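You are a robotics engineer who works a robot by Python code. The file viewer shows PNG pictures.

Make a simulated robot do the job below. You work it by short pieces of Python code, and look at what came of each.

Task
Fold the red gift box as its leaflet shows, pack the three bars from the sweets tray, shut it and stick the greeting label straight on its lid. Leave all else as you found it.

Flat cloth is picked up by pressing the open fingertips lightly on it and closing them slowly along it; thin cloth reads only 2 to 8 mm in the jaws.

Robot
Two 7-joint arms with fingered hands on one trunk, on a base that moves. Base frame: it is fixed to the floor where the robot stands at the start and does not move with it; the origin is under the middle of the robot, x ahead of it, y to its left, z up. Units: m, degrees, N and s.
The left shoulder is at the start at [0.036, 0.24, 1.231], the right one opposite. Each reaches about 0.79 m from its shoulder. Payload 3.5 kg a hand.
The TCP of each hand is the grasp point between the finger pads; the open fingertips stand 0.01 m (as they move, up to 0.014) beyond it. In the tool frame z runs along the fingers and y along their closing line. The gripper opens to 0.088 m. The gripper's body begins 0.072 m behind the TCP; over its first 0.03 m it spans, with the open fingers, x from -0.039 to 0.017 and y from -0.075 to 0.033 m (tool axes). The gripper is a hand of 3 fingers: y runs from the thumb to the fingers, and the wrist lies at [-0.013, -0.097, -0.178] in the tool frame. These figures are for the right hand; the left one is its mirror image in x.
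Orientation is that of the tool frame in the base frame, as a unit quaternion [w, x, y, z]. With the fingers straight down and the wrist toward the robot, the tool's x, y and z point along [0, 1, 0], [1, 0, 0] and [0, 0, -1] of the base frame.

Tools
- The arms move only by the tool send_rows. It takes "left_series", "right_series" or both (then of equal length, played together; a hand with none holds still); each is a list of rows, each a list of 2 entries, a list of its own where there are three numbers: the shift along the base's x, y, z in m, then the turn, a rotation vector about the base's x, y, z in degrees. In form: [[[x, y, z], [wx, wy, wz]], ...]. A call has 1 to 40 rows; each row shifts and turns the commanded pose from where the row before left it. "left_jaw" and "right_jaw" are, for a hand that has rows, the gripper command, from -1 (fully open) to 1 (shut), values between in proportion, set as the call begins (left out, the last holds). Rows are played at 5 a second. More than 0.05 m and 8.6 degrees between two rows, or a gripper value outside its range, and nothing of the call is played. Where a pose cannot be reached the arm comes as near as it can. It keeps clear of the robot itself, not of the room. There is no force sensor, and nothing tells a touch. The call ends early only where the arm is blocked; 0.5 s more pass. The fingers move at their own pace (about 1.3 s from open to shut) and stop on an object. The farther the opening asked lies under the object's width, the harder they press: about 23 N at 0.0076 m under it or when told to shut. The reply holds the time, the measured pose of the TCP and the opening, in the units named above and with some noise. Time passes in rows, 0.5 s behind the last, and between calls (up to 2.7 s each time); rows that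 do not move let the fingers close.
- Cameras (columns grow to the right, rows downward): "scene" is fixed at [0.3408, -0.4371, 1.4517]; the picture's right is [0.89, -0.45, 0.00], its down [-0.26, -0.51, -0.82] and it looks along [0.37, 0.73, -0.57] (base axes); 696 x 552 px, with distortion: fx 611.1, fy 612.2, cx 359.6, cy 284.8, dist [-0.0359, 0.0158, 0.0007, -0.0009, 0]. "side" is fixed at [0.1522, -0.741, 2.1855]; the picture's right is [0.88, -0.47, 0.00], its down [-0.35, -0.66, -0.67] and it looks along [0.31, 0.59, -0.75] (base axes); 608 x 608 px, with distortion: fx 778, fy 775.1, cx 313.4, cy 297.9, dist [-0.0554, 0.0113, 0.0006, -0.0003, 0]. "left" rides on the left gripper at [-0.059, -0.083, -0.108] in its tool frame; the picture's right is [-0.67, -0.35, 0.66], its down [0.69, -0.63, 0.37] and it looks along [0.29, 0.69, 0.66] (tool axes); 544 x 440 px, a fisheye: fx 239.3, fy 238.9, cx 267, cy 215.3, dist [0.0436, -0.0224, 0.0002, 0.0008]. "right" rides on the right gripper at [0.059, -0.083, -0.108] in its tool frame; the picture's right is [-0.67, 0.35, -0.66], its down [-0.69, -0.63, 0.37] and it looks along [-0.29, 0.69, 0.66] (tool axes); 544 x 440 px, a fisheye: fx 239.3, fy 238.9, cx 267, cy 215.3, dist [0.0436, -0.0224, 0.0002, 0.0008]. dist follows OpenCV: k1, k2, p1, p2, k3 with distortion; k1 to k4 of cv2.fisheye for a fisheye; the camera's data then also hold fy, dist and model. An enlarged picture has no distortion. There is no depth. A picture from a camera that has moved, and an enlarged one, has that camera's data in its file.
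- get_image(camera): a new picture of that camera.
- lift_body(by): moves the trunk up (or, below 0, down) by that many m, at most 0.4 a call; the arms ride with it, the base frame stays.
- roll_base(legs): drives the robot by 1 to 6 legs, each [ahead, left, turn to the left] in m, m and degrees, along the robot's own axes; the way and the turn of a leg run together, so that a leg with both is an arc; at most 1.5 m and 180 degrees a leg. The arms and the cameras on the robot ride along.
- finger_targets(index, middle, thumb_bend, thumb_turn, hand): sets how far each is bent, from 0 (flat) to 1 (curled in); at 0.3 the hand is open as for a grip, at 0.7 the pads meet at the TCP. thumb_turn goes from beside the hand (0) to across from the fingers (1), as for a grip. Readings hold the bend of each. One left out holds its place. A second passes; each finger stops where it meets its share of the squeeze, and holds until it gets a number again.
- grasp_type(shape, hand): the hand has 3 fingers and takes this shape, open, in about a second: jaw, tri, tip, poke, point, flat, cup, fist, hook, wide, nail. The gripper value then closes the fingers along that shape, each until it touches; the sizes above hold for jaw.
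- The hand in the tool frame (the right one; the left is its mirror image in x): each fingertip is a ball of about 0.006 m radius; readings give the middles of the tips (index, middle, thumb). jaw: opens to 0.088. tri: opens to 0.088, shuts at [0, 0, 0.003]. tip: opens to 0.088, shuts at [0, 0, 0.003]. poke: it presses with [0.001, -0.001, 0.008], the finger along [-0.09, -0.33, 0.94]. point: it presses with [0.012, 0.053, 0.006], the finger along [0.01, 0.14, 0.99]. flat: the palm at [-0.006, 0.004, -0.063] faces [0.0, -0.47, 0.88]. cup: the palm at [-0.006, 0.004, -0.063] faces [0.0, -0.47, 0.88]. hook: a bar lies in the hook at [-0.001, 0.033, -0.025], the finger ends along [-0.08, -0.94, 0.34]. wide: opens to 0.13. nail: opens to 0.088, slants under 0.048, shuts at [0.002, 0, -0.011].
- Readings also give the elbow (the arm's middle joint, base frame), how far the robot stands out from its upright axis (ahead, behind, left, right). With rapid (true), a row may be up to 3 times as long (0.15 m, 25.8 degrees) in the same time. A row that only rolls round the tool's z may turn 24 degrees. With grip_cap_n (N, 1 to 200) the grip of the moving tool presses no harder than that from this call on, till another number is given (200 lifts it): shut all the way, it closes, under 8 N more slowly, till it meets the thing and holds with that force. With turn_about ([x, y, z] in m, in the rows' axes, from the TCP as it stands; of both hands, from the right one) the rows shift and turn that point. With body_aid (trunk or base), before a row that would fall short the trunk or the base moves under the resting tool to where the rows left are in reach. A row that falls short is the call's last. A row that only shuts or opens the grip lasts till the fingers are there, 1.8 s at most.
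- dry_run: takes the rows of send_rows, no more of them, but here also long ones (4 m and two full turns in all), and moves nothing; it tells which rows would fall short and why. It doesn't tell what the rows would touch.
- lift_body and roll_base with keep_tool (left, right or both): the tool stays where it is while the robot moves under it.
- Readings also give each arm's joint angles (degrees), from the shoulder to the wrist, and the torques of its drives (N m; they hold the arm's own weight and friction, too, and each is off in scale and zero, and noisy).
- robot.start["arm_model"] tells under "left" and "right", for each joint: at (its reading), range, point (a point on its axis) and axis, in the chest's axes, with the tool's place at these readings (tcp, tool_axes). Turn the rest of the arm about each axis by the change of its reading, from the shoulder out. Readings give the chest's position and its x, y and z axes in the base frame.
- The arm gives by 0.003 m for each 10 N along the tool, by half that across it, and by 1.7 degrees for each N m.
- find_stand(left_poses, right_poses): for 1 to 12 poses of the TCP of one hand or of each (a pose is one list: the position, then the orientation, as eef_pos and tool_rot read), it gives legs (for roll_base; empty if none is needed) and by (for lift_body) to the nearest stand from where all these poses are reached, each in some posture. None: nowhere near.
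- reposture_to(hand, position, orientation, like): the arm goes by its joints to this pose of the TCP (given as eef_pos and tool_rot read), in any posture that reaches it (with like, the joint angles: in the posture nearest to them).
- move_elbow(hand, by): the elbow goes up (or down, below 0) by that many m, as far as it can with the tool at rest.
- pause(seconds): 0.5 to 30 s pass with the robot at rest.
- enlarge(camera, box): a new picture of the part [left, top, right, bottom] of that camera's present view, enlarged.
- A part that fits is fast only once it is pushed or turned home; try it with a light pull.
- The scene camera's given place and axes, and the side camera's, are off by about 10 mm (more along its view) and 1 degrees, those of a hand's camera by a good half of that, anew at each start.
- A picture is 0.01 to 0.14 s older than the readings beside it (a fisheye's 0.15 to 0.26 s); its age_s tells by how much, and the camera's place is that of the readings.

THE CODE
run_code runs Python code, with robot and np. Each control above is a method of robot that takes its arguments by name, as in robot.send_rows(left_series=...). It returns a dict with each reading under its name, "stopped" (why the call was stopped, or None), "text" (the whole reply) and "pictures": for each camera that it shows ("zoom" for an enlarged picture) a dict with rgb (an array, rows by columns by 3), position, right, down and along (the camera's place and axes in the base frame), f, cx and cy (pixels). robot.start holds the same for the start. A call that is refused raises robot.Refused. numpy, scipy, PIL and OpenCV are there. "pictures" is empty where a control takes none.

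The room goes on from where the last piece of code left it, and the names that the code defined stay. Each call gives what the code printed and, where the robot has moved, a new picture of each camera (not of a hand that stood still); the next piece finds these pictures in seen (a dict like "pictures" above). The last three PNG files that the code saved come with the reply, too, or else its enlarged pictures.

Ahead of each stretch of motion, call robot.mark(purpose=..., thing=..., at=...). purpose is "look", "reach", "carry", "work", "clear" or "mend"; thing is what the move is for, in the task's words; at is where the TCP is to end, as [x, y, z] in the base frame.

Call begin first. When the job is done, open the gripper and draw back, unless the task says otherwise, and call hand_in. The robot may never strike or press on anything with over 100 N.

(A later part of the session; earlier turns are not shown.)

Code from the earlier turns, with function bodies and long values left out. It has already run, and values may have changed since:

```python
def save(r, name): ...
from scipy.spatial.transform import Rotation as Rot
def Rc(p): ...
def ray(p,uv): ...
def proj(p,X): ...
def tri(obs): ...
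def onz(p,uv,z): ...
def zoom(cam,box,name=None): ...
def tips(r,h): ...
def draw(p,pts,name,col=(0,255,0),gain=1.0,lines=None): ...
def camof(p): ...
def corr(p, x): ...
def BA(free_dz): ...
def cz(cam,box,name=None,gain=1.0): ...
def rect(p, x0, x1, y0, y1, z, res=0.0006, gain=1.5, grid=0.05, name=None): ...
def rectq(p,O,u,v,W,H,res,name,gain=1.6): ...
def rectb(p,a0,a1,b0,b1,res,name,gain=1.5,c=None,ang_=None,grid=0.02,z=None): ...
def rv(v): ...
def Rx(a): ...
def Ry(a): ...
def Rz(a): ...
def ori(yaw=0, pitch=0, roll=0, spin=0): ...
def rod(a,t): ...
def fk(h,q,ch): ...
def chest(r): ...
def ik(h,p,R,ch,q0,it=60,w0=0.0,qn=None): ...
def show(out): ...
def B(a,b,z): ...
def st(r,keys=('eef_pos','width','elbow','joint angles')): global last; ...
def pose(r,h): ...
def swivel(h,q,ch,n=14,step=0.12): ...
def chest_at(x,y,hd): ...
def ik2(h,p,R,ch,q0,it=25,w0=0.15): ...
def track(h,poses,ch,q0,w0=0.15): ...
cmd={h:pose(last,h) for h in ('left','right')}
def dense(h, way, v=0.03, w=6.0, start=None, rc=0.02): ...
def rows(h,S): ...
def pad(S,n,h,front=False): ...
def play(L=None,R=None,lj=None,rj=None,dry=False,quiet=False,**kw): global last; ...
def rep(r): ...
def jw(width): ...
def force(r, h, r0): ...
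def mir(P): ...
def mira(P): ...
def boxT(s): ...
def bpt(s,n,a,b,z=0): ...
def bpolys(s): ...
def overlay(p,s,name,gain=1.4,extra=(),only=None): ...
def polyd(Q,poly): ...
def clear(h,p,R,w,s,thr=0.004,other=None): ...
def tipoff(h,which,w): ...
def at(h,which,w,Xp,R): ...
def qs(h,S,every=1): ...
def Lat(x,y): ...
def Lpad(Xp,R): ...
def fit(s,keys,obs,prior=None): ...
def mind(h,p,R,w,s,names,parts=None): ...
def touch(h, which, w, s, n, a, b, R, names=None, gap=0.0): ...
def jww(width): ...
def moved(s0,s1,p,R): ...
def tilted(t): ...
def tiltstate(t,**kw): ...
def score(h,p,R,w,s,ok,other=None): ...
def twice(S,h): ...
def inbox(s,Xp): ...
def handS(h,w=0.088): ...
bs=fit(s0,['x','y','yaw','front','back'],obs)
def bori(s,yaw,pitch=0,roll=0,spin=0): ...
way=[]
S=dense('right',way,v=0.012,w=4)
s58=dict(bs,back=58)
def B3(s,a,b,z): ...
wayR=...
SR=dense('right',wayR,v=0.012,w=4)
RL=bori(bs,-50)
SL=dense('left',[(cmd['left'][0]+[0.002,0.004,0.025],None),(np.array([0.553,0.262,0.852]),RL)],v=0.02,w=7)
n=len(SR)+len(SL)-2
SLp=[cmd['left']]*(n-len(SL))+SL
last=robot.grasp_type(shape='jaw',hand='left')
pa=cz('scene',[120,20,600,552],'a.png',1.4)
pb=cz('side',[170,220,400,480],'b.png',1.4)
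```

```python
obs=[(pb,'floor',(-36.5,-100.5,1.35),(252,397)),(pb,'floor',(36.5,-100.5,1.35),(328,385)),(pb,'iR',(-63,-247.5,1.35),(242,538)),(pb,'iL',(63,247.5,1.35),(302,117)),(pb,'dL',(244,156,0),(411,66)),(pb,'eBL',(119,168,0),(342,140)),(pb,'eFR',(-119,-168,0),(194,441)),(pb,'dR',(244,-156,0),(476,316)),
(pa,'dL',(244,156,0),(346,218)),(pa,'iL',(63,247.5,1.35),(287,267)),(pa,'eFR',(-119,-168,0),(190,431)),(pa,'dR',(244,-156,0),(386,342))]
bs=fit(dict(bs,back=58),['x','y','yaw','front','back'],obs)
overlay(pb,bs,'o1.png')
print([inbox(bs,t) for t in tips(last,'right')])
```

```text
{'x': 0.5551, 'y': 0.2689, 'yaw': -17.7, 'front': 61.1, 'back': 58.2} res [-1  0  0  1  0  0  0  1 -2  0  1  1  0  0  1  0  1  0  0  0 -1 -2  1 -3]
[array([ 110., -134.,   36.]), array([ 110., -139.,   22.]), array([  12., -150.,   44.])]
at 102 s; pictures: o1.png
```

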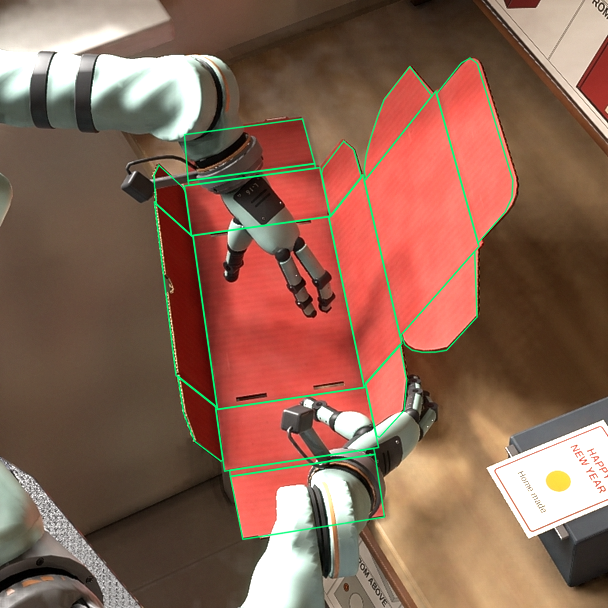

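```python
RL=bori(bs,-50); pL=B3(bs,8,-1,0); pL[2]=0.8045
print([inbox(bs,pL+RL.apply(tipoff('left',k,0.088))) for k in('index','middle','thumb')])
way=[]
for ph,th,yw,sp in [(8,60,8,-8),(25,63,6,-8),(45,63,4,-6),(65,61,2,-4),(85,59,0,-2),(105,57,-3,0),(125,54,-6,0)]:
    s=dict(bs,back=th,eBR=ph); R_=bori(bs,yw,0,66,sp)
    p,R_=touch('right','fingers',0.088,s,'eBR',69+30,-104.3-44,R_,['eBR'])
    way.append((p,R_))
    print(ph,np.round(p,3),[inbox(bs,p+R_.apply(tipoff('right',k,0.088))) for k in('index','middle','thumb')],clear('right',p,R_,0.088,s,0.010,other=(pL,RL,0.088)))
SR=dense('right',way,v=0.014,w=4); qs('right',SR,3); play(R=SR,dry=True)
```

```text
[array([ 37., -43.,  -1.]), array([ 47., -34.,  -1.]), array([-24.,  37.,  -1.])]
8 [0.551 0.106 0.831] [array([  96., -148.,   26.]), array([  95., -153.,   13.]), array([  -4., -158.,   34.])] {'index-eBR': 0, 'middle-table': 8}
25 [0.534 0.114 0.841] [array([  77., -147.,   36.]), array([  76., -153.,   24.]), array([ -23., -154.,   44.])] {'index-eBR': 0, 'middle-eBR': 9}
45 [0.522 0.126 0.847] [array([  62., -140.,   44.]), array([  61., -146.,   31.]), array([ -38., -145.,   49.])] {'index-eBR': 0, 'middle-eBR': 7}
65 [0.517 0.139 0.852] [array([  53., -130.,   50.]), array([  52., -136.,   37.]), array([ -47., -133.,   52.])] {'index-eBR': 0, 'middle-eBR': 7}
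85 [0.516 0.156 0.854] [array([  48., -116.,   54.]), array([  47., -121.,   41.]), array([ -53., -116.,   53.])] {'index-eBR': 0, 'middle-eBR': 6}
105 [0.522 0.174 0.855] [array([ 48., -99.,  56.]), array([  48., -104.,   43.]), array([-52., -95.,  51.])] {'index-eBR': 0, 'middle-eBR': 3}
125 [0.534 0.19  0.853] [array([ 54., -82.,  54.]), array([ 54., -88.,  42.]), array([-46., -74.,  50.])] {'index-eBR': 0, 'middle-eBR': 0, 'HANDS index-middle': 36}
2 [0.537 0.113 0.839] [  1   1 -29 111   5 -46  98] err 0.000 0 elb [ 0.2  -0.21  0.86] wr [ 0.41 -0.03  0.91]
5 [0.517 0.142 0.852] [ -2  -5 -35 111 -11 -44 103] err 0.000 0 elb [ 0.17 -0.19  0.87] wr [0.38 0.01 0.92]
8 [0.526 0.179 0.854] [  0 -12 -36 102 -29 -41 112] err 0.000 0 elb [ 0.17 -0.14  0.88] wr [0.37 0.06 0.91]
9 [0.534 0.19  0.853] [  1 -15 -36  99 -34 -42 116] err 0.000 0 elb [ 0.18 -0.13  0.88] wr [0.38 0.08 0.91]
10 rows; every row is in reach
right fingertips at the last pose, as now bent (base frame): [[0.581, 0.175, 0.856], [0.58, 0.17, 0.843], [0.489, 0.212, 0.852]]
at 102 s; pictures: scene, side
```

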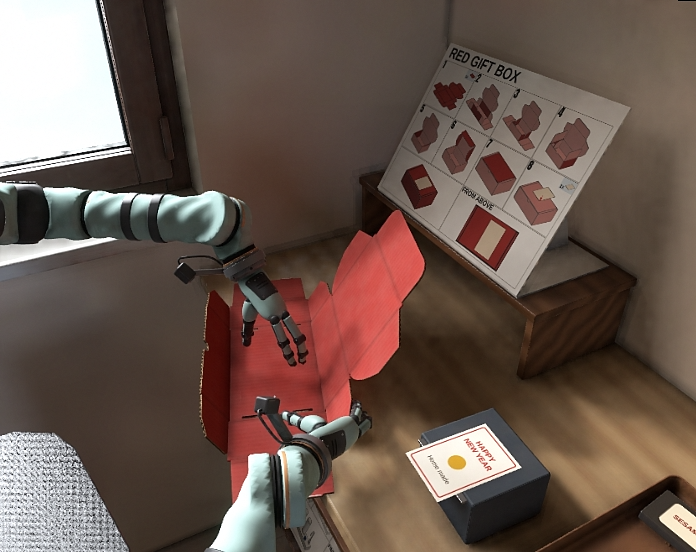

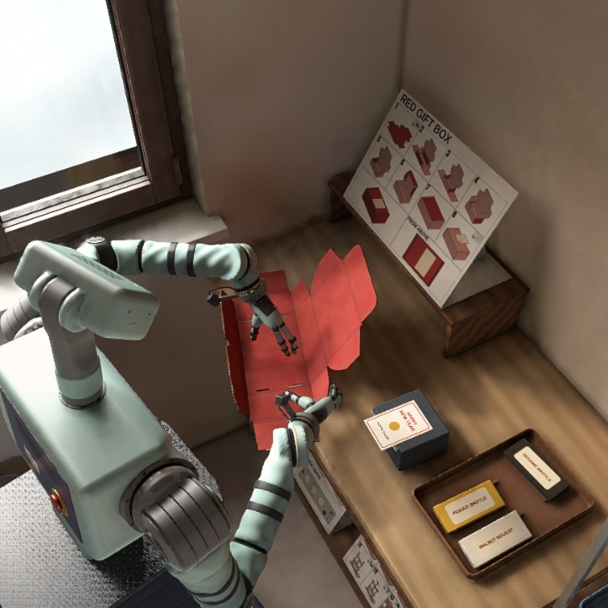

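```python
r0=last
pL[2]=0.8035
robot.mark(purpose='reach',thing='floor of the red gift box',at=[round(float(x),3) for x in pL])
r=play(L=dense('left',[(pL+[0,0,0.014],RL,0.018),(pL,RL,0.007)]),lj=-1)
print('force',np.round(force(r,'left',r0),1),r['left_bend'],[inbox(bs,t) for t in tips(r,'left')])
way=[]
for ph,th,yw,sp in [(8,60,8,-8),(25,63,8,-8),(45,63,8,-6),(65,61,8,-4),(85,59,7,-2),(105,57,6,0),(122,54,5,0)]:
    s=dict(bs,back=th,eBR=ph); R_=bori(bs,yw,0,66,sp)
    way.append(touch('right','fingers',0.088,s,'eBR',69+30,-104.3-44,R_,['eBR']))
SR=dense('right',way,v=0.014,w=4)
if not r['stopped']:
    robot.mark(purpose='work',thing='right back ear of the red gift box',at=[round(float(x),3) for x in SR[-1][0]])
    r=play(R=SR)
pa=cz('scene',[150,230,450,520],'a.png',1.4); pb=cz('side',[200,260,380,460],'b.png',1.4)
```

```text
left p [0.5617 0.2644 0.8096] err mm [-0.7 -1.1  6.1] deg [-0.9 -0.9 -0. ] w 0.0849 elb [0.2687, 0.4671, 1.0234] q [ 46  48 -47  86 108 -68 -31]
right p [0.5692 0.1136 0.8402] err mm [-0.7  1.5 -0.1] deg [-0.1  0.3  0.2] w 0.085 elb [0.2341, -0.2162, 0.8677] q [  8   4 -25 107  18 -46  90]
force [ 0.5  1.6 15.2] [0.3, 0.3, 0.09, 0.98] [array([ 36., -43.,   7.]), array([ 47., -35.,   7.]), array([-25.,  36.,   5.])]
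left p [0.5617 0.2644 0.8097] err mm [-0.7 -1.1  6.2] deg [-1.  -0.9 -0. ] w 0.0814 elb [0.2687, 0.4671, 1.0234] q [ 46  48 -46  86 108 -68 -31]
right p [0.5301 0.1777 0.8528] err mm [ 0.2 -1.1 -0.7] deg [ 0.2  0.3 -0.1] w 0.088 elb [0.2297, -0.1912, 0.865] q [  9   0 -38 104 -12 -44 111]
at 107 s; pictures: scene, right, left, side, a.png, b.png
```

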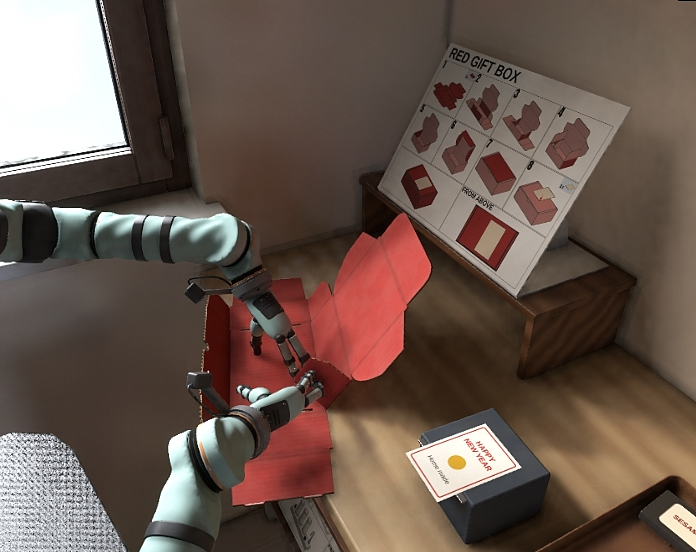

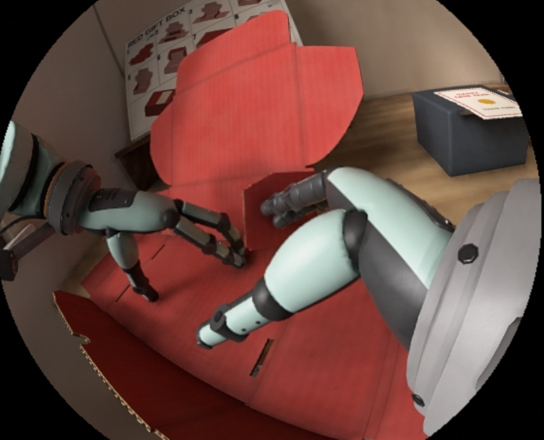

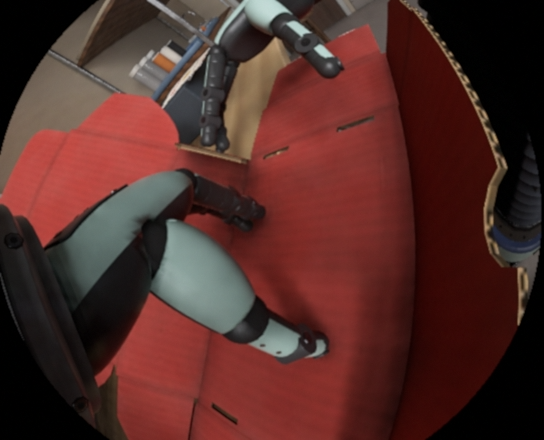

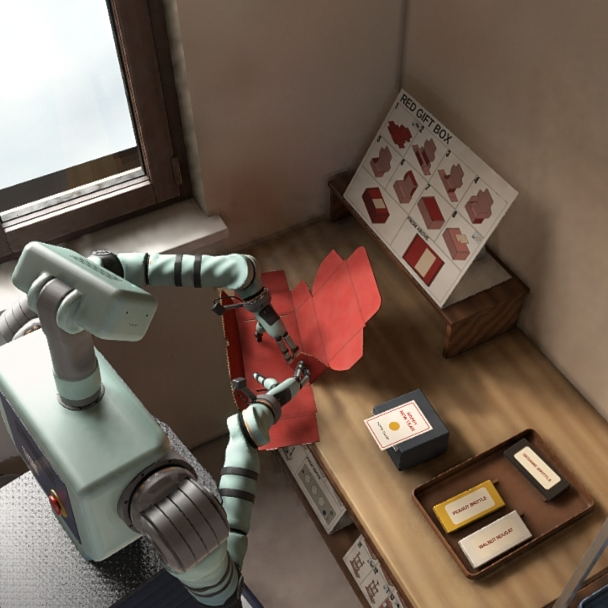

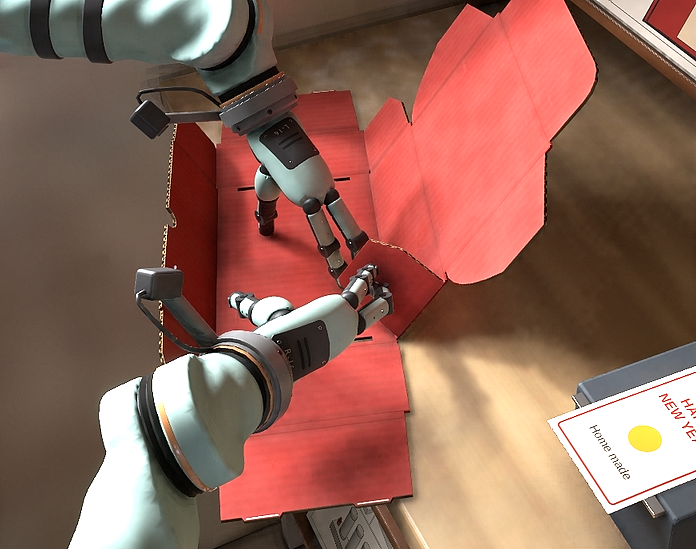

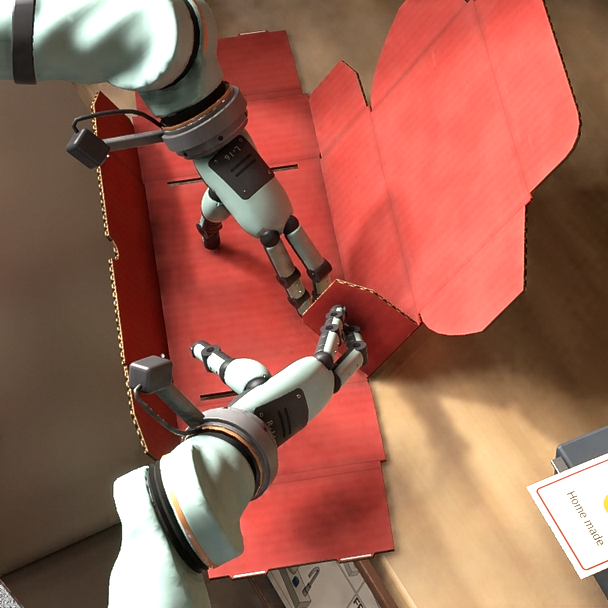

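```python
sE=dict(bs,back=55,eBR=61)
LH=(*pose(last,'left'),0.085)
def show(h,way,w,states,other=None,thr=0.008):
    for (p,R_),s in zip([x[:2] for x in way],states):
        print(np.round(p,3),[inbox(s,p+R_.apply(tipoff(h,k,w))).astype(int).tolist() for k in('index','middle','thumb')],clear(h,p,R_,w,s,thr,other=other))
way=[at('right','fingers',0.088,B3(bs,50,-135,50),bori(bs,9,0,62,0))+(0.025,),
     at('right','thumb',0.088,B3(bs,-66,-183,40),bori(bs,10,0,56,3))+(0.025,),
     at('right','thumb',0.088,B3(bs,-104,-181,30),bori(bs,8,0,52,5))+(0.02,),
     at('right','thumb',0.088,B3(bs,-108,-152,26),bori(bs,8,0,50,6))+(0.016,)]
st=[sE]*4
for ph,th,yw,sp in [(10,63,9,6),(28,66,12,5),(47,66,16,4),(66,64,19,2),(85,62,20,0),(105,60,18,-2),(124,57,14,-4)]:
    s=dict(sE,front=th,eFR=ph); R_=bori(bs,yw,0,50,sp)
    way.append(touch('right','thumb',0.088,s,'eFR',-69-31,-104.3-44,R_,['eFR'])); st.append(s)
show('right',way,0.088,st,LH)
SR=dense('right',way,v=0.014,w=4); qs('right',SR,3); d=play(R=SR,dry=True)
```

```text
[0.512 0.131 0.855] [[50, -132, 56], [51, -138, 44], [-49, -150, 52]] {'index-eBR': -7, 'middle-eBR': 3}
[0.486 0.107 0.846] [[32, -160, 48], [34, -168, 37], [-66, -183, 40]] {}
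[0.45  0.12  0.837] [[-7, -159, 41], [-4, -167, 30], [-104, -181, 30]] {}
[0.455 0.15  0.834] [[-11, -128, 38], [-8, -137, 27], [-108, -152, 26]] {'thumb-eFR': -5}
[0.463 0.148 0.827] [[-3, -127, 31], [0, -136, 20], [-100, -152, 19]] {'thumb-eFR': 0}
[0.486 0.144 0.838] [[19, -122, 41], [22, -130, 31], [-76, -151, 31]] {'thumb-eFR': 0, 'index-eBR': 6, 'middle-eBR': -5}
[0.507 0.151 0.845] [[36, -106, 48], [39, -115, 37], [-58, -141, 39]] {'thumb-eFR': 0, 'index-eBR': 4, 'middle-eBR': -8}
[0.519 0.161 0.849] [[44, -91, 51], [47, -99, 40], [-49, -129, 44]] {'thumb-eFR': 0, 'index-eBR': 5, 'middle-eBR': -7, 'HANDS index-middle': 42}
[0.527 0.172 0.852] [[48, -78, 51], [51, -87, 41], [-45, -115, 48]] {'thumb-eFR': 0, 'middle-eBR': -6, 'HANDS index-middle': 29}
[0.531 0.184 0.852] [[49, -68, 50], [52, -77, 39], [-46, -100, 49]] {'thumb-eFR': 0, 'middle-eBR': -1, 'HANDS index-middle': 19}
[0.529 0.195 0.849] [[46, -63, 46], [47, -72, 36], [-52, -86, 48]] {'thumb-eFR': 0, 'middle-eBR': 4, 'HANDS index-middle': 13}
2 [0.499 0.119 0.851] [  5  12 -40 117   0 -52 106] err 0.000 0 elb [ 0.23 -0.26  0.87] wr [ 0.38 -0.03  0.93]
5 [0.45  0.12  0.837] [ -1  10 -46 121  -8 -58 104] err 0.000 0 elb [ 0.19 -0.25  0.87] wr [ 0.33 -0.01  0.93]
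8 [0.466 0.147 0.829] [  5   7 -46 115  -6 -59 103] err 0.000 0 elb [ 0.21 -0.23  0.86] wr [0.35 0.01 0.93]
11 [0.503 0.149 0.844] [ 14  11 -43 113   9 -61 100] err 0.000 0 elb [ 0.27 -0.24  0.87] wr [0.4  0.   0.94]
14 [0.529 0.177 0.852] [ 22   9 -42 107  16 -64 102] err 0.000 0 elb [ 0.31 -0.22  0.88] wr [0.44 0.03 0.96]
16 [0.529 0.195 0.849] [ 21   2 -42 103   9 -69 110] err 0.000 0 elb [ 0.29 -0.18  0.88] wr [0.42 0.06 0.96]
17 rows; every row is in reach
right fingertips at the last pose, as now bent (base frame): [[0.579, 0.195, 0.849], [0.579, 0.187, 0.837], [0.481, 0.202, 0.851]]
at 109 s; pictures: scene, side
```

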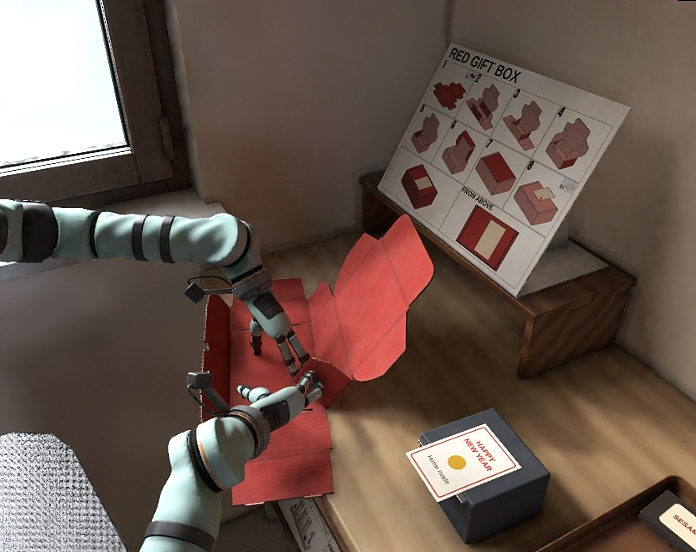

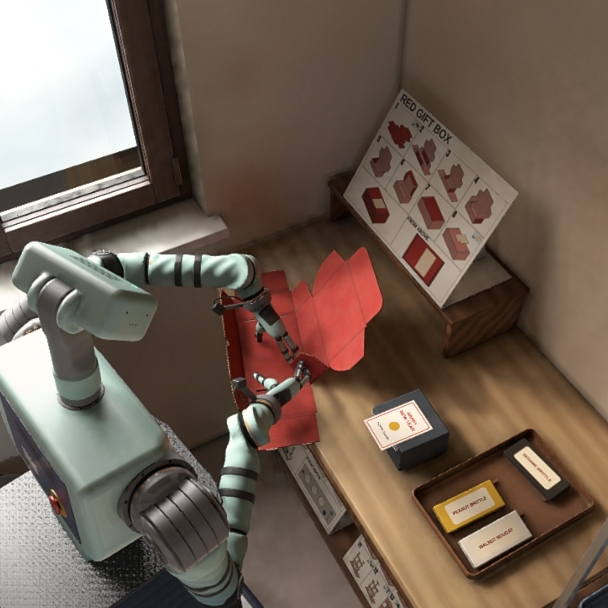

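```python
w=0.036
way=[at('right','fingers',0.07,B3(bs,46,-146,50),bori(bs,9,0,62,0))+(0.025,),
     at('right','thumb',w,B3(bs,-62,-184,42),bori(bs,11,0,56,3))+(0.028,),
     at('right','thumb',w,B3(bs,-106,-182,30),bori(bs,10,0,52,5))+(0.022,),
     at('right','thumb',w,B3(bs,-106,-153,24),bori(bs,10,0,50,8))+(0.016,)]
st=[sE]*4
for ph,th,yw,sp in [(12,63,11,8),(28,66,13,6),(47,66,16,4),(66,64,18,2),(85,62,18,0),(105,60,16,-2),(124,57,13,-4)]:
    s=dict(sE,front=th,eFR=ph); R_=bori(bs,yw,0,50,sp)
    way.append(touch('right','thumb',w,s,'eFR',-69-31,-104.3-44,R_,['eFR'])); st.append(s)
show('right',way,w,st,LH)
SR=dense('right',way,v=0.014,w=4); qs('right',SR,4); d=play(R=SR,dry=True)
```

```text
[0.513 0.12  0.855] [[29, -146, 56], [30, -152, 44], [-19, -155, 52]] {'index-eBR': 7}
[0.464 0.108 0.847] [[-16, -171, 48], [-13, -178, 37], [-62, -184, 42]] {}
[0.422 0.123 0.836] [[-60, -168, 37], [-57, -176, 26], [-106, -182, 30]] {}
[0.431 0.152 0.831] [[-61, -138, 33], [-57, -146, 22], [-106, -153, 24]] {'thumb-eFR': 8}
[0.454 0.149 0.834] [[-38, -133, 36], [-35, -141, 26], [-83, -149, 28]] {'thumb-eFR': 0}
[0.469 0.147 0.84 ] [[-24, -130, 42], [-20, -138, 31], [-69, -147, 34]] {'thumb-eFR': 0}
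[0.483 0.151 0.845] [[-12, -121, 46], [-9, -130, 35], [-57, -140, 39]] {'thumb-eFR': 0}
[0.493 0.159 0.849] [[-5, -110, 49], [-1, -118, 39], [-49, -129, 44]] {'thumb-eFR': 0, 'middle-eBR': 4}
[0.501 0.171 0.852] [[0, -98, 51], [2, -106, 41], [-45, -115, 48]] {'thumb-eFR': 0, 'middle-eBR': 6}
[0.505 0.184 0.852] [[0, -85, 51], [2, -93, 41], [-46, -100, 49]] {'thumb-eFR': 0, 'HANDS index-index': 45}
[0.503 0.198 0.851] [[-5, -74, 49], [-4, -83, 39], [-52, -86, 48]] {'thumb-eFR': 0, 'HANDS index-index': 38}
3 [0.476 0.111 0.849] [  2  14 -42 121   0 -53 105] err 0.000 0 elb [ 0.21 -0.27  0.87] wr [ 0.36 -0.03  0.93]
7 [0.428 0.143 0.832] [ -1   8 -50 119 -11 -58 102] err 0.000 0 elb [ 0.18 -0.24  0.86] wr [0.31 0.   0.93]
11 [0.474 0.149 0.842] [  9  10 -45 116   3 -61  99] err 0.000 0 elb [ 0.24 -0.24  0.87] wr [0.37 0.01 0.94]
15 [0.505 0.186 0.852] [ 17   3 -43 108   8 -69 106] err 0.000 0 elb [ 0.27 -0.19  0.87] wr [0.4  0.05 0.96]
16 [0.503 0.198 0.851] [ 17  -1 -43 106   4 -71 110] err 0.000 0 elb [ 0.27 -0.18  0.87] wr [0.39 0.07 0.96]
17 rows; every row is in reach
right fingertips at the last pose, as now bent (base frame): [[0.553, 0.197, 0.85], [0.553, 0.189, 0.838], [0.455, 0.206, 0.852]]
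at 111 s; pictures: scene, side
```

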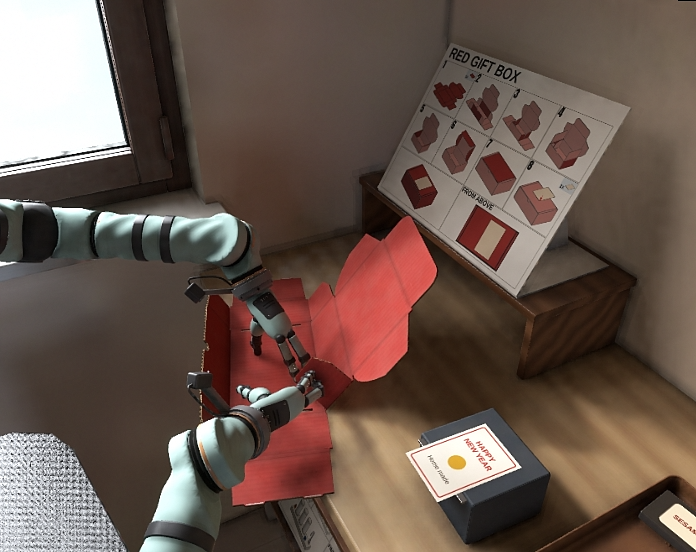

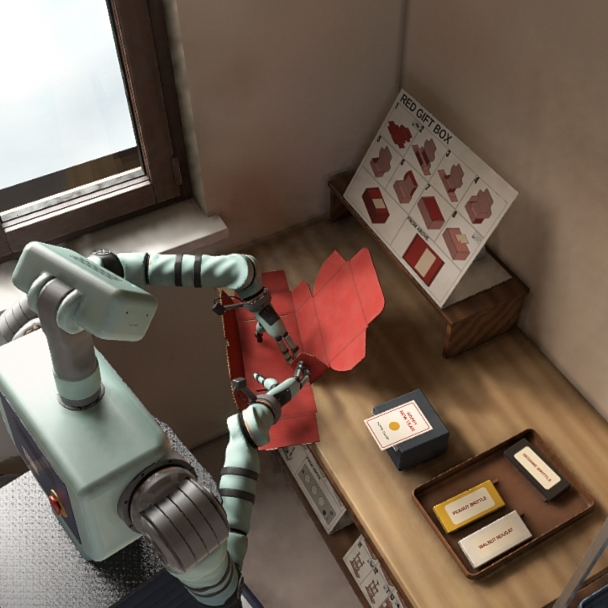

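```python
robot.mark(purpose='work',thing='right front ear of the red gift box',at=[round(float(x),3) for x in SR[-1][0]])
r=play(R=SR,rj=jw(w))
pa=cz('scene',[150,230,450,520],'a.png',1.4); pb=cz('side',[200,240,400,460],'b.png',1.4)
```

```text
left p [0.5618 0.264  0.8101] err mm [-0.6 -1.5  6.6] deg [-0.8 -0.7 -0. ] w 0.0773 elb [0.2687, 0.4671, 1.0234] q [ 46  48 -47  86 108 -68 -31]
right p [0.5049 0.1996 0.8496] err mm [ 1.5  2.  -1.1] deg [0.1 0.3 0. ] w 0.0349 elb [0.3101, -0.1962, 0.8829] q [ 24   6 -50 107   7 -75 122]
at 116 s; pictures: scene, right, side, a.png, b.png
```

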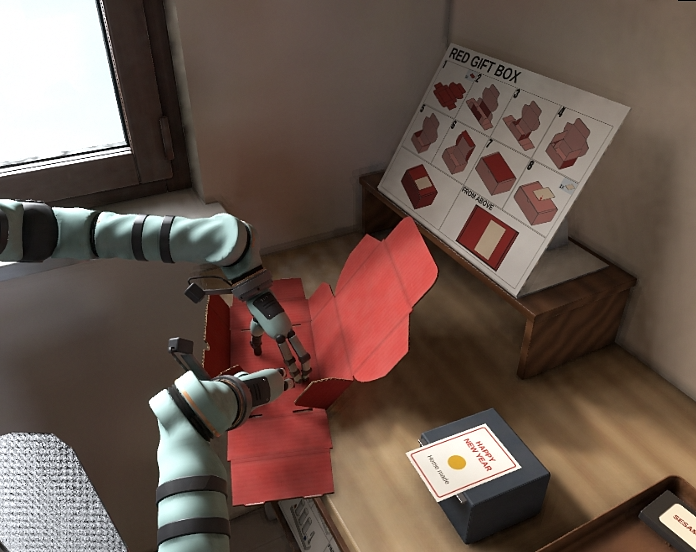

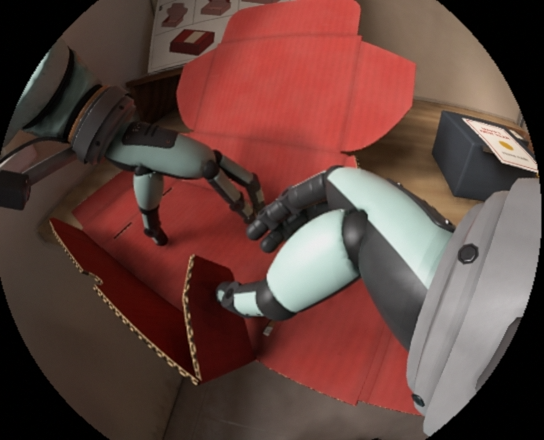

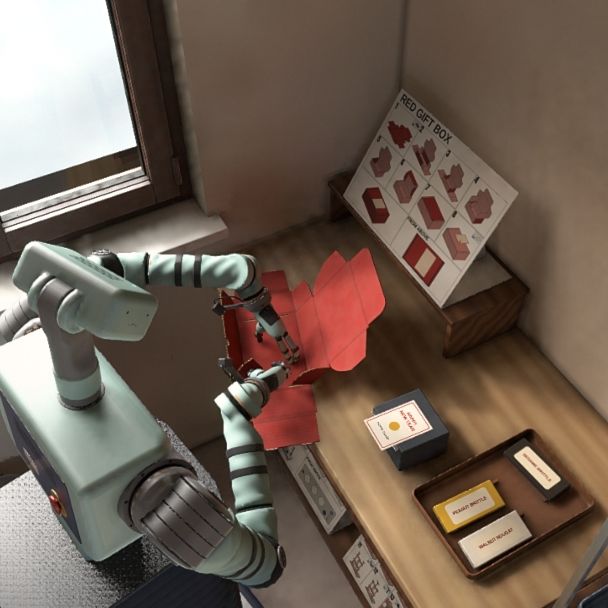

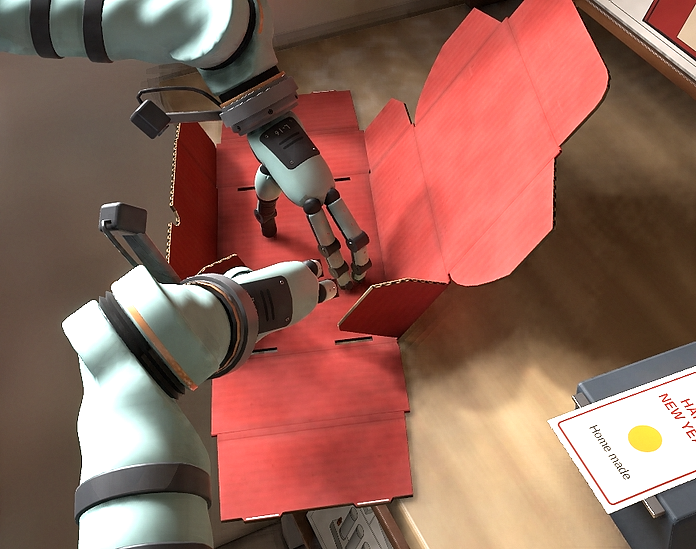

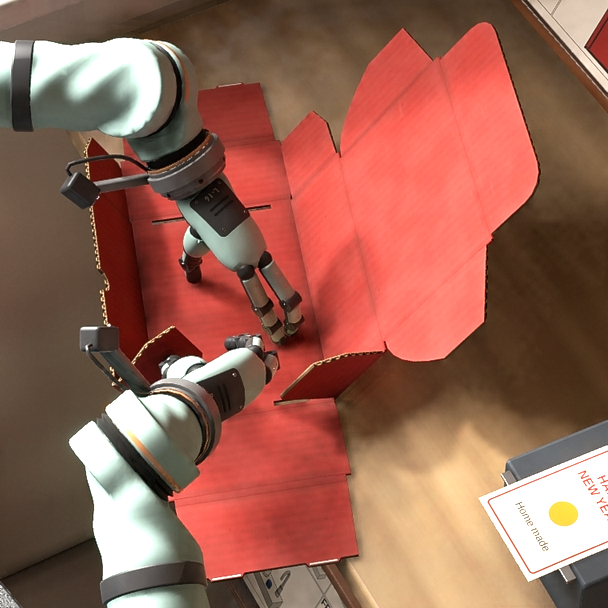

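```python
obs=[(pb,'iR',(63,-247.5,1.35),(358,555)),(pb,'iL',(63,247.5,1.35),(260,81)),(pb,'dL',(244,156,0),(403,28)),(pb,'eBL',(119,168,0),(314,111)),(pb,'dR',(244,-156,0),(485,321)),(pb,'eBR',(119,-168,0),(309,367)),(pb,'eBR',(76,-168,0),(281,397)),(pb,'eFL',(-119,168,0),(91,138)),(pb,'eFR',(-119,-168,0),(173,327)),
(pa,'dL',(244,156,0),(474,9)),(pa,'iL',(63,247.5,1.35),(350,91)),(pa,'iR',(-63,-247.5,1.35),(221,520)),(pa,'iR',(63,-247.5,1.35),(411,494)),(pa,'dR',(244,-156,0),(553,229)),(pa,'floor',(36.5,-100.5,1.35),(353,340)),(pa,'eBR',(119,-168,0),(371,286)),(pa,'eBR',(76,-168,0),(339,326)),(pa,'eFR',(-119,-168,0),(236,254))]
bs=fit(dict(bs,back=52,eBR=62,eFR=124),['x','y','yaw','front','back','eBR','eFR','lid'],obs)
overlay(pb,bs,'o1.png')
pd1=cz('side',[340,370,470,490],'d1.png',1.4); pd2=cz('scene',[390,390,570,550],'d2.png',1.6)
```

```text
{'x': 0.5558, 'y': 0.27, 'yaw': -17.6, 'front': 63.5, 'back': 53.3, 'eBR': 71.1, 'eFR': 130.5, 'lid': -0.6} res [ 0 -2  0  2  0 -1 -1  0  0  1  3 -2 -1  0  1 -1  1  0  0 -2  0 -1  0  0  1  0  0  1  0  0  0  2 -1  0 -3  2]
at 118 s; pictures: o1.png, d1.png, d2.png
```

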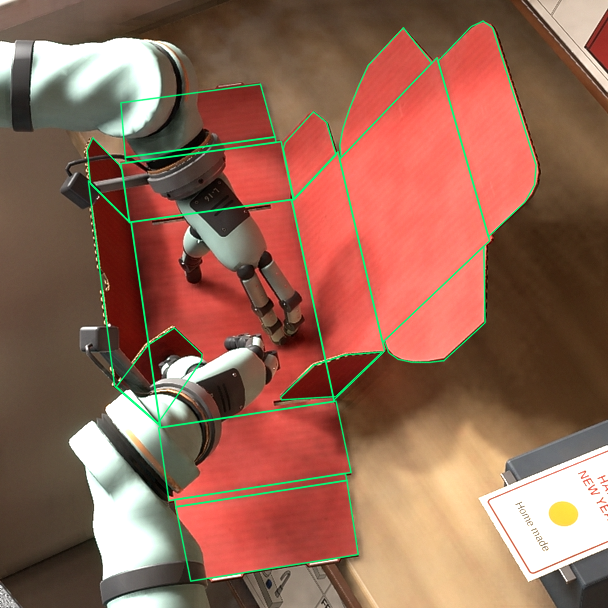

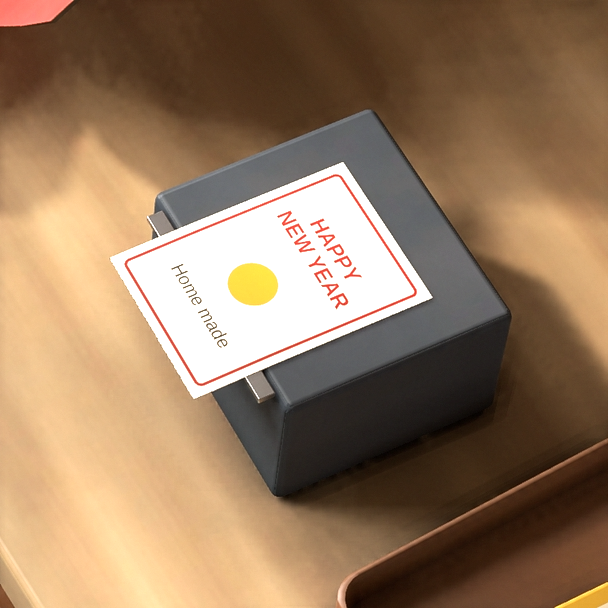

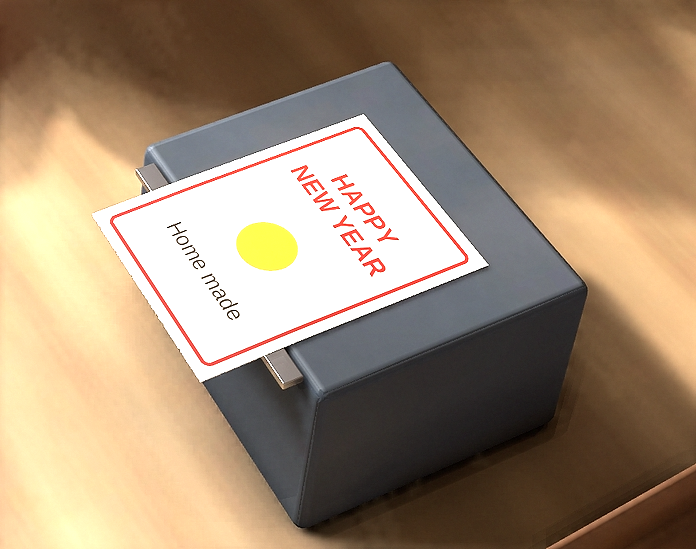

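```python
for p_,uvs in [(pd1,[(156,192),(371,109),(511,316),(286,408)]),(pd2,[(146,146),(388,61),(587,287),(321,397)])]:
    print([np.round(onz(p_,uv,0.873),4)[:2].tolist() for uv in uvs])
print(np.round(onz(pd1,(279,497),0.8007),4),np.round(onz(pd1,(494,405),0.8007),4),np.round(onz(pd2,(302,528),0.8007),4),np.round(onz(pd2,(555,418),0.8007),4))
# left pinch now
s1=dict(bs,eFR=72)
for yw,pt,rl in [(0,10,0),(0,15,-15),(-15,10,0),(0,0,0),(0,20,0)]:
    R_=bori(bs,yw,pt,rl); p=bpt(bs,'front',-69-48,45,0)-R_.apply([0,0,0.003])
    print(yw,pt,rl,clear('left',p,R_,0.0027,s1,0.01),clear('left',p,R_,0.036,s1,0.01)); qs('left',dense('left',[(p+[0,0,0.04],R_),(p,R_)],v=0.02),40)
```

```text
[[0.6543, -0.0037], [0.76, -0.0106], [0.7544, -0.1275], [0.6476, -0.1206]]
[[0.6541, -0.0041], [0.7598, -0.0095], [0.7553, -0.1263], [0.6483, -0.1209]]
[ 0.6492 -0.1223  0.8007] [ 0.7555 -0.128   0.8007] [ 0.6493 -0.1215  0.8007] [ 0.7564 -0.127   0.8007]
0 10 0 {'index-front': 0, 'middle-front': 0, 'thumb-front': 0} {}
10 [0.483 0.34  0.848] [ 17  68 -31 122  54 -47  38] err 0.000 0 elb [0.12 0.53 1.05] wr [0.37 0.39 1.01]
0 15 -15 {'index-front': 1, 'middle-front': -1, 'thumb-front': 0} {}
11 [0.483 0.341 0.848] [ 14  70 -30 115  75 -30  20] err 0.000 0 elb [0.1  0.53 1.05] wr [0.36 0.43 0.99]
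-15 10 0 {'index-front': -1, 'middle-front': 2, 'thumb-front': 0} {}
8 [0.483 0.341 0.848] [ 20  71 -33 116  79 -40   5] err 0.000 0 elb [0.13 0.53 1.06] wr [0.38 0.42 1.01]
0 0 0 {'index-front': -1, 'middle-front': -1, 'thumb-front': -1} {}
10 [0.483 0.34  0.848] [ 28  69 -39 120  66 -59  41] err 0.000 0 elb [0.15 0.53 1.06] wr [0.39 0.38 1.03]
0 20 0 {'index-front': 0, 'middle-front': 0, 'thumb-front': 0} {}
10 [0.482 0.341 0.848] [  7  63 -24 122  45 -35  31] err 0.000 0 elb [0.08 0.51 1.02] wr [0.34 0.4  0.98]
at 118 s; pictures: none, as the robot has not moved
```

```python
def flapS(s,side,th,T): return dict(s,**{'o'+side:th,'s'+side:T/2,'i'+side:T/2})
s1=dict(bs,eFR=72,lid=0)
aR=-40
def Rp(s,skew=0,yo=0):
    R_=bori(s,90+yo,90-(s.get('oR',0)+s.get('sR',0)+s.get('iR',0))-skew)
    return (bpt(s,'iR',aR,-233,0)-R_.apply([-0.002,0,0.003]),R_)
def Lp(s,pt,rl=0,yo=0,u=47,b=56):
    R_=bori(s,yo,pt,rl); return (bpt(s,'front',-69-u,b,0)-R_.apply([0.002,0,0.003]),R_)
w=0.036
pR0,RR0=Rp(s1,24)
eb=Rz(bs['yaw']).apply([0,1,0]); ea=Rz(bs['yaw']).apply([1,0,0]); ez=np.array([0,0,1.])
wR=[at('right','thumb',w,B3(bs,-48,-150,52),bori(bs,13,0,50,0))+(0.025,),
    (B3(bs,-35,-215,52),Rot.from_rotvec((RR0*bori(bs,13,0,50,0).inv()).as_rotvec()*0.45)*bori(bs,13,0,50,0),0.03),
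    (pR0-eb*0.036+ez*0.036,Rot.from_rotvec((RR0*bori(bs,13,0,50,0).inv()).as_rotvec()*0.85)*bori(bs,13,0,50,0),0.03),
    (pR0-eb*0.032+ez*0.004,RR0,0.02),(pR0+ez*0.004,RR0,0.016)]
show('right',wR,w,[s1]*5)
SR=dense('right',wR,v=0.025,w=8); 
wR2=[];st=[]
for th,T,sk in [(10,8,12),(28,16,4),(48,22,4),(68,25,6),(80,25,8)]:
    s=flapS(s1,'R',th,T); wR2.append(Rp(s,sk)); st.append(s)
LP=Lp(s1,18)
show('right',wR2,0.0027,st,(*LP,0.0027))
SR2=dense('right',wR2,v=0.025,w=7,start=SR[-1])
sU=dict(st[-1],eFR=82,eBR=82)
wR3=[];wL3=[];st3=[]
for t in np.linspace(0,1,7)[1:]:
    s=dict(sU,x=bs['x']+(0.618-bs['x'])*t,y=bs['y']+(0.14-bs['y'])*t,yaw=bs['yaw']+(-93.3-bs['yaw'])*t,front=63.5+6*t)
    wR3.append(Rp(s,8,5*t)); wL3.append(Lp(s,18-6*t,-25*t)); st3.append(s)
s=dict(sU,x=0.626,y=0.0715,yaw=-93.3,front=86,back=87); wR3.append(Rp(s,8,5)); wL3.append(Lp(s,2,-25)); st3.append(s)
for a_,b_,s in zip(wR3,wL3,st3): print(np.round(a_[0],3),np.round(b_[0],3),clear('right',*a_,0.0027,s,0.015,other=(*b_,0.0027)),clear('left',*b_,0.0027,s,0.015))
SR3=dense('right',wR3,v=0.025,w=6,start=SR2[-1]); SL3=dense('left',wL3,v=0.025,w=6,start=LP)
print(len(SR),len(SR2),len(SR3)); qs('right',SR+SR2+SR3,4)
qs('left',dense('left',[(LP[0]+ez*0.04,LP[1]),LP])+SL3,4)
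```

```text
[0.488 0.137 0.856] [[-2, -136, 56], [0, -145, 45], [-48, -150, 52]] {}
[0.457 0.076 0.854] [[-21, -200, 67], [-12, -206, 58], [-52, -223, 37]] {}
[0.433 0.024 0.839] [[-42, -258, 58], [-28, -259, 55], [-47, -280, 15]] {}
[0.435 0.028 0.807] [[-47, -255, 26], [-33, -255, 26], [-42, -275, -18]] {}
[0.444 0.058 0.807] [[-47, -223, 26], [-33, -223, 26], [-42, -243, -18]] {}
[0.445 0.062 0.833] [[-47, -225, 36], [-33, -225, 36], [-42, -233, 23]] {'index-iR': 0, 'middle-iR': 0, 'thumb-iR': 0}
[0.452 0.081 0.876] [[-47, -204, 77], [-33, -204, 77], [-42, -215, 66]] {'index-iR': 0, 'middle-iR': 0, 'thumb-iR': 0}
[0.463 0.117 0.909] [[-47, -166, 107], [-33, -166, 107], [-42, -181, 102]] {'index-iR': 0, 'middle-iR': 0, 'thumb-iR': 0}
[0.476 0.158 0.926] [[-47, -123, 120], [-33, -123, 120], [-42, -138, 122]] {'index-iR': 0, 'middle-iR': 0, 'thumb-iR': 0}
[0.484 0.184 0.928] [[-47, -98, 120], [-33, -98, 120], [-42, -112, 126]] {'index-iR': 0, 'middle-iR': 0, 'thumb-iR': 0}
[0.477 0.18  0.928] [0.516 0.341 0.847] {'index-iR': 0, 'middle-iR': 0, 'thumb-iR': 0} {'index-front': 0, 'middle-front': 0, 'thumb-front': 0}
[0.475 0.179 0.928] [0.548 0.327 0.848] {'index-iR': 0, 'middle-iR': 0, 'thumb-iR': 0} {'index-front': 1, 'middle-front': 0, 'thumb-front': 0}
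[0.477 0.181 0.928] [0.582 0.309 0.848] {'index-iR': 0, 'middle-iR': 0, 'thumb-iR': 0} {'index-front': 1, 'middle-front': -1, 'thumb-front': 0}
[0.485 0.183 0.928] [0.615 0.285 0.849] {'index-iR': 0, 'middle-iR': 1, 'thumb-iR': 0} {'index-front': 1, 'middle-front': -1, 'thumb-front': 0}
[0.498 0.186 0.928] [0.648 0.256 0.849] {'index-iR': 0, 'middle-iR': 1, 'thumb-iR': 0} {'index-front': 1, 'middle-front': -1, 'thumb-front': 0}
[0.516 0.188 0.928] [0.678 0.223 0.85 ] {'index-iR': 0, 'middle-iR': 1, 'thumb-iR': 0} {'index-front': 1, 'middle-front': -1, 'thumb-front': 0}
[0.524 0.12  0.928] [0.686 0.141 0.852] {'index-iR': 0, 'middle-iR': 1, 'thumb-iR': 0} {'index-front': 0, 'middle-front': 0, 'thumb-front': 0}
16 13 15
3 [0.48  0.121 0.855] [ 13  21 -50 121  -1 -61 111] err 0.000 0 elb [ 0.28 -0.29  0.88] wr [ 0.37 -0.02  0.94]
7 [0.456 0.072 0.853] [  0  30 -45 121 -34 -20  95] err 0.000 0 elb [ 0.22 -0.35  0.89] wr [ 0.35 -0.1   0.89]
11 [0.434 0.026 0.84 ] [-10  29 -32 112 -38  27  52] err 0.000 0 elb [ 0.17 -0.36  0.9 ] wr [ 0.36 -0.16  0.84]
15 [0.444 0.058 0.807] [  2  29 -41  98 -25  39  23] err 0.000 0 elb [ 0.23 -0.35  0.89] wr [ 0.4  -0.14  0.79]
19 [0.453 0.085 0.879] [ 28  48 -60 127   6 -23  48] err 0.000 0 elb [ 0.37 -0.38  0.97] wr [ 0.41 -0.1   0.95]
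23 [0.465 0.124 0.912] [ 59  40 -66 125  55 -66  56] err 0.000 0 elb [ 0.48 -0.29  1.04] wr [ 0.44 -0.    1.07]
27 [0.48  0.171 0.927] [ 83  23 -71  98  94 -88  57] err 0.000 0 elb [ 0.51 -0.16  1.12] wr [0.48 0.13 1.12]
31 [0.476 0.179 0.928] [ 89  19 -75  92 100 -94  77] err 0.000 0 elb [ 0.51 -0.13  1.14] wr [0.48 0.16 1.13]
35 [0.481 0.182 0.928] [ 91  18 -77  92 101 -98 103] err 0.000 0 elb [ 0.51 -0.12  1.15] wr [0.47 0.16 1.13]
39 [0.506 0.187 0.928] [  93   17  -79   86  104 -101  124] err 0.000 0 elb [ 0.51 -0.11  1.16] wr [0.49 0.17 1.13]
43 [0.524 0.12  0.928] [  90   29  -79   98  104 -103  131] err 0.000 0 elb [ 0.52 -0.18  1.17] wr [0.51 0.11 1.13]
3 [0.53  0.3   0.838] [ 33  59 -39 104  92 -52 -12] err 0.000 0 elb [0.19 0.51 1.03] wr [0.45 0.39 1.  ]
7 [0.498 0.335 0.873] [ 18  69 -29 120  65 -40  20] err 0.000 0 elb [0.12 0.53 1.05] wr [0.38 0.41 1.02]
11 [0.499 0.345 0.847] [ 18  70 -34 116  60 -29  21] err 0.000 0 elb [0.12 0.53 1.06] wr [0.37 0.42 0.99]
15 [0.555 0.323 0.848] [ 37  60 -41  90 121 -50 -32] err 0.000 0 elb [0.21 0.51 1.04] wr [0.48 0.45 0.99]
19 [0.615 0.286 0.849] [ 57  35 -36  48 136 -94 -39] err 0.000 0 elb [0.33 0.41 1.03] wr [0.61 0.43 0.99]
21 [0.643 0.261 0.849] [  68   26  -41   27  141 -105  -45] err 0.013 4 elb [0.38 0.36 1.06] wr [0.66 0.4  1.  ]
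22 [0.656 0.247 0.849] [  72   26  -57   27  152 -101  -49] err 0.025 7 elb [0.39 0.35 1.08] wr [0.66 0.38 1.  ]
23 [0.67  0.232 0.849] [  74   24  -59   27  152 -101  -50] err 0.038 11 elb [0.39 0.34 1.08] wr [0.67 0.36 1.01]
24 [0.679 0.214 0.85 ] [  76   23  -62   27  152 -101  -50] err 0.046 13 elb [0.4  0.33 1.09] wr [0.68 0.33 1.02]
25 [0.681 0.19  0.851] [  77   23  -63   27  152 -100  -50] err 0.047 14 elb [0.4  0.33 1.09] wr [0.68 0.33 1.02]
26 [0.683 0.165 0.852] [ 78  23 -64  27 152 -99 -50] err 0.059 16 elb [0.4  0.33 1.1 ] wr [0.68 0.33 1.03]
27 [0.686 0.141 0.852] [ 78  23 -64  27 152 -98 -50] err 0.077 17 elb [0.4  0.33 1.1 ] wr [0.68 0.32 1.04]
at 118 s; pictures: none, as the robot has not moved
```

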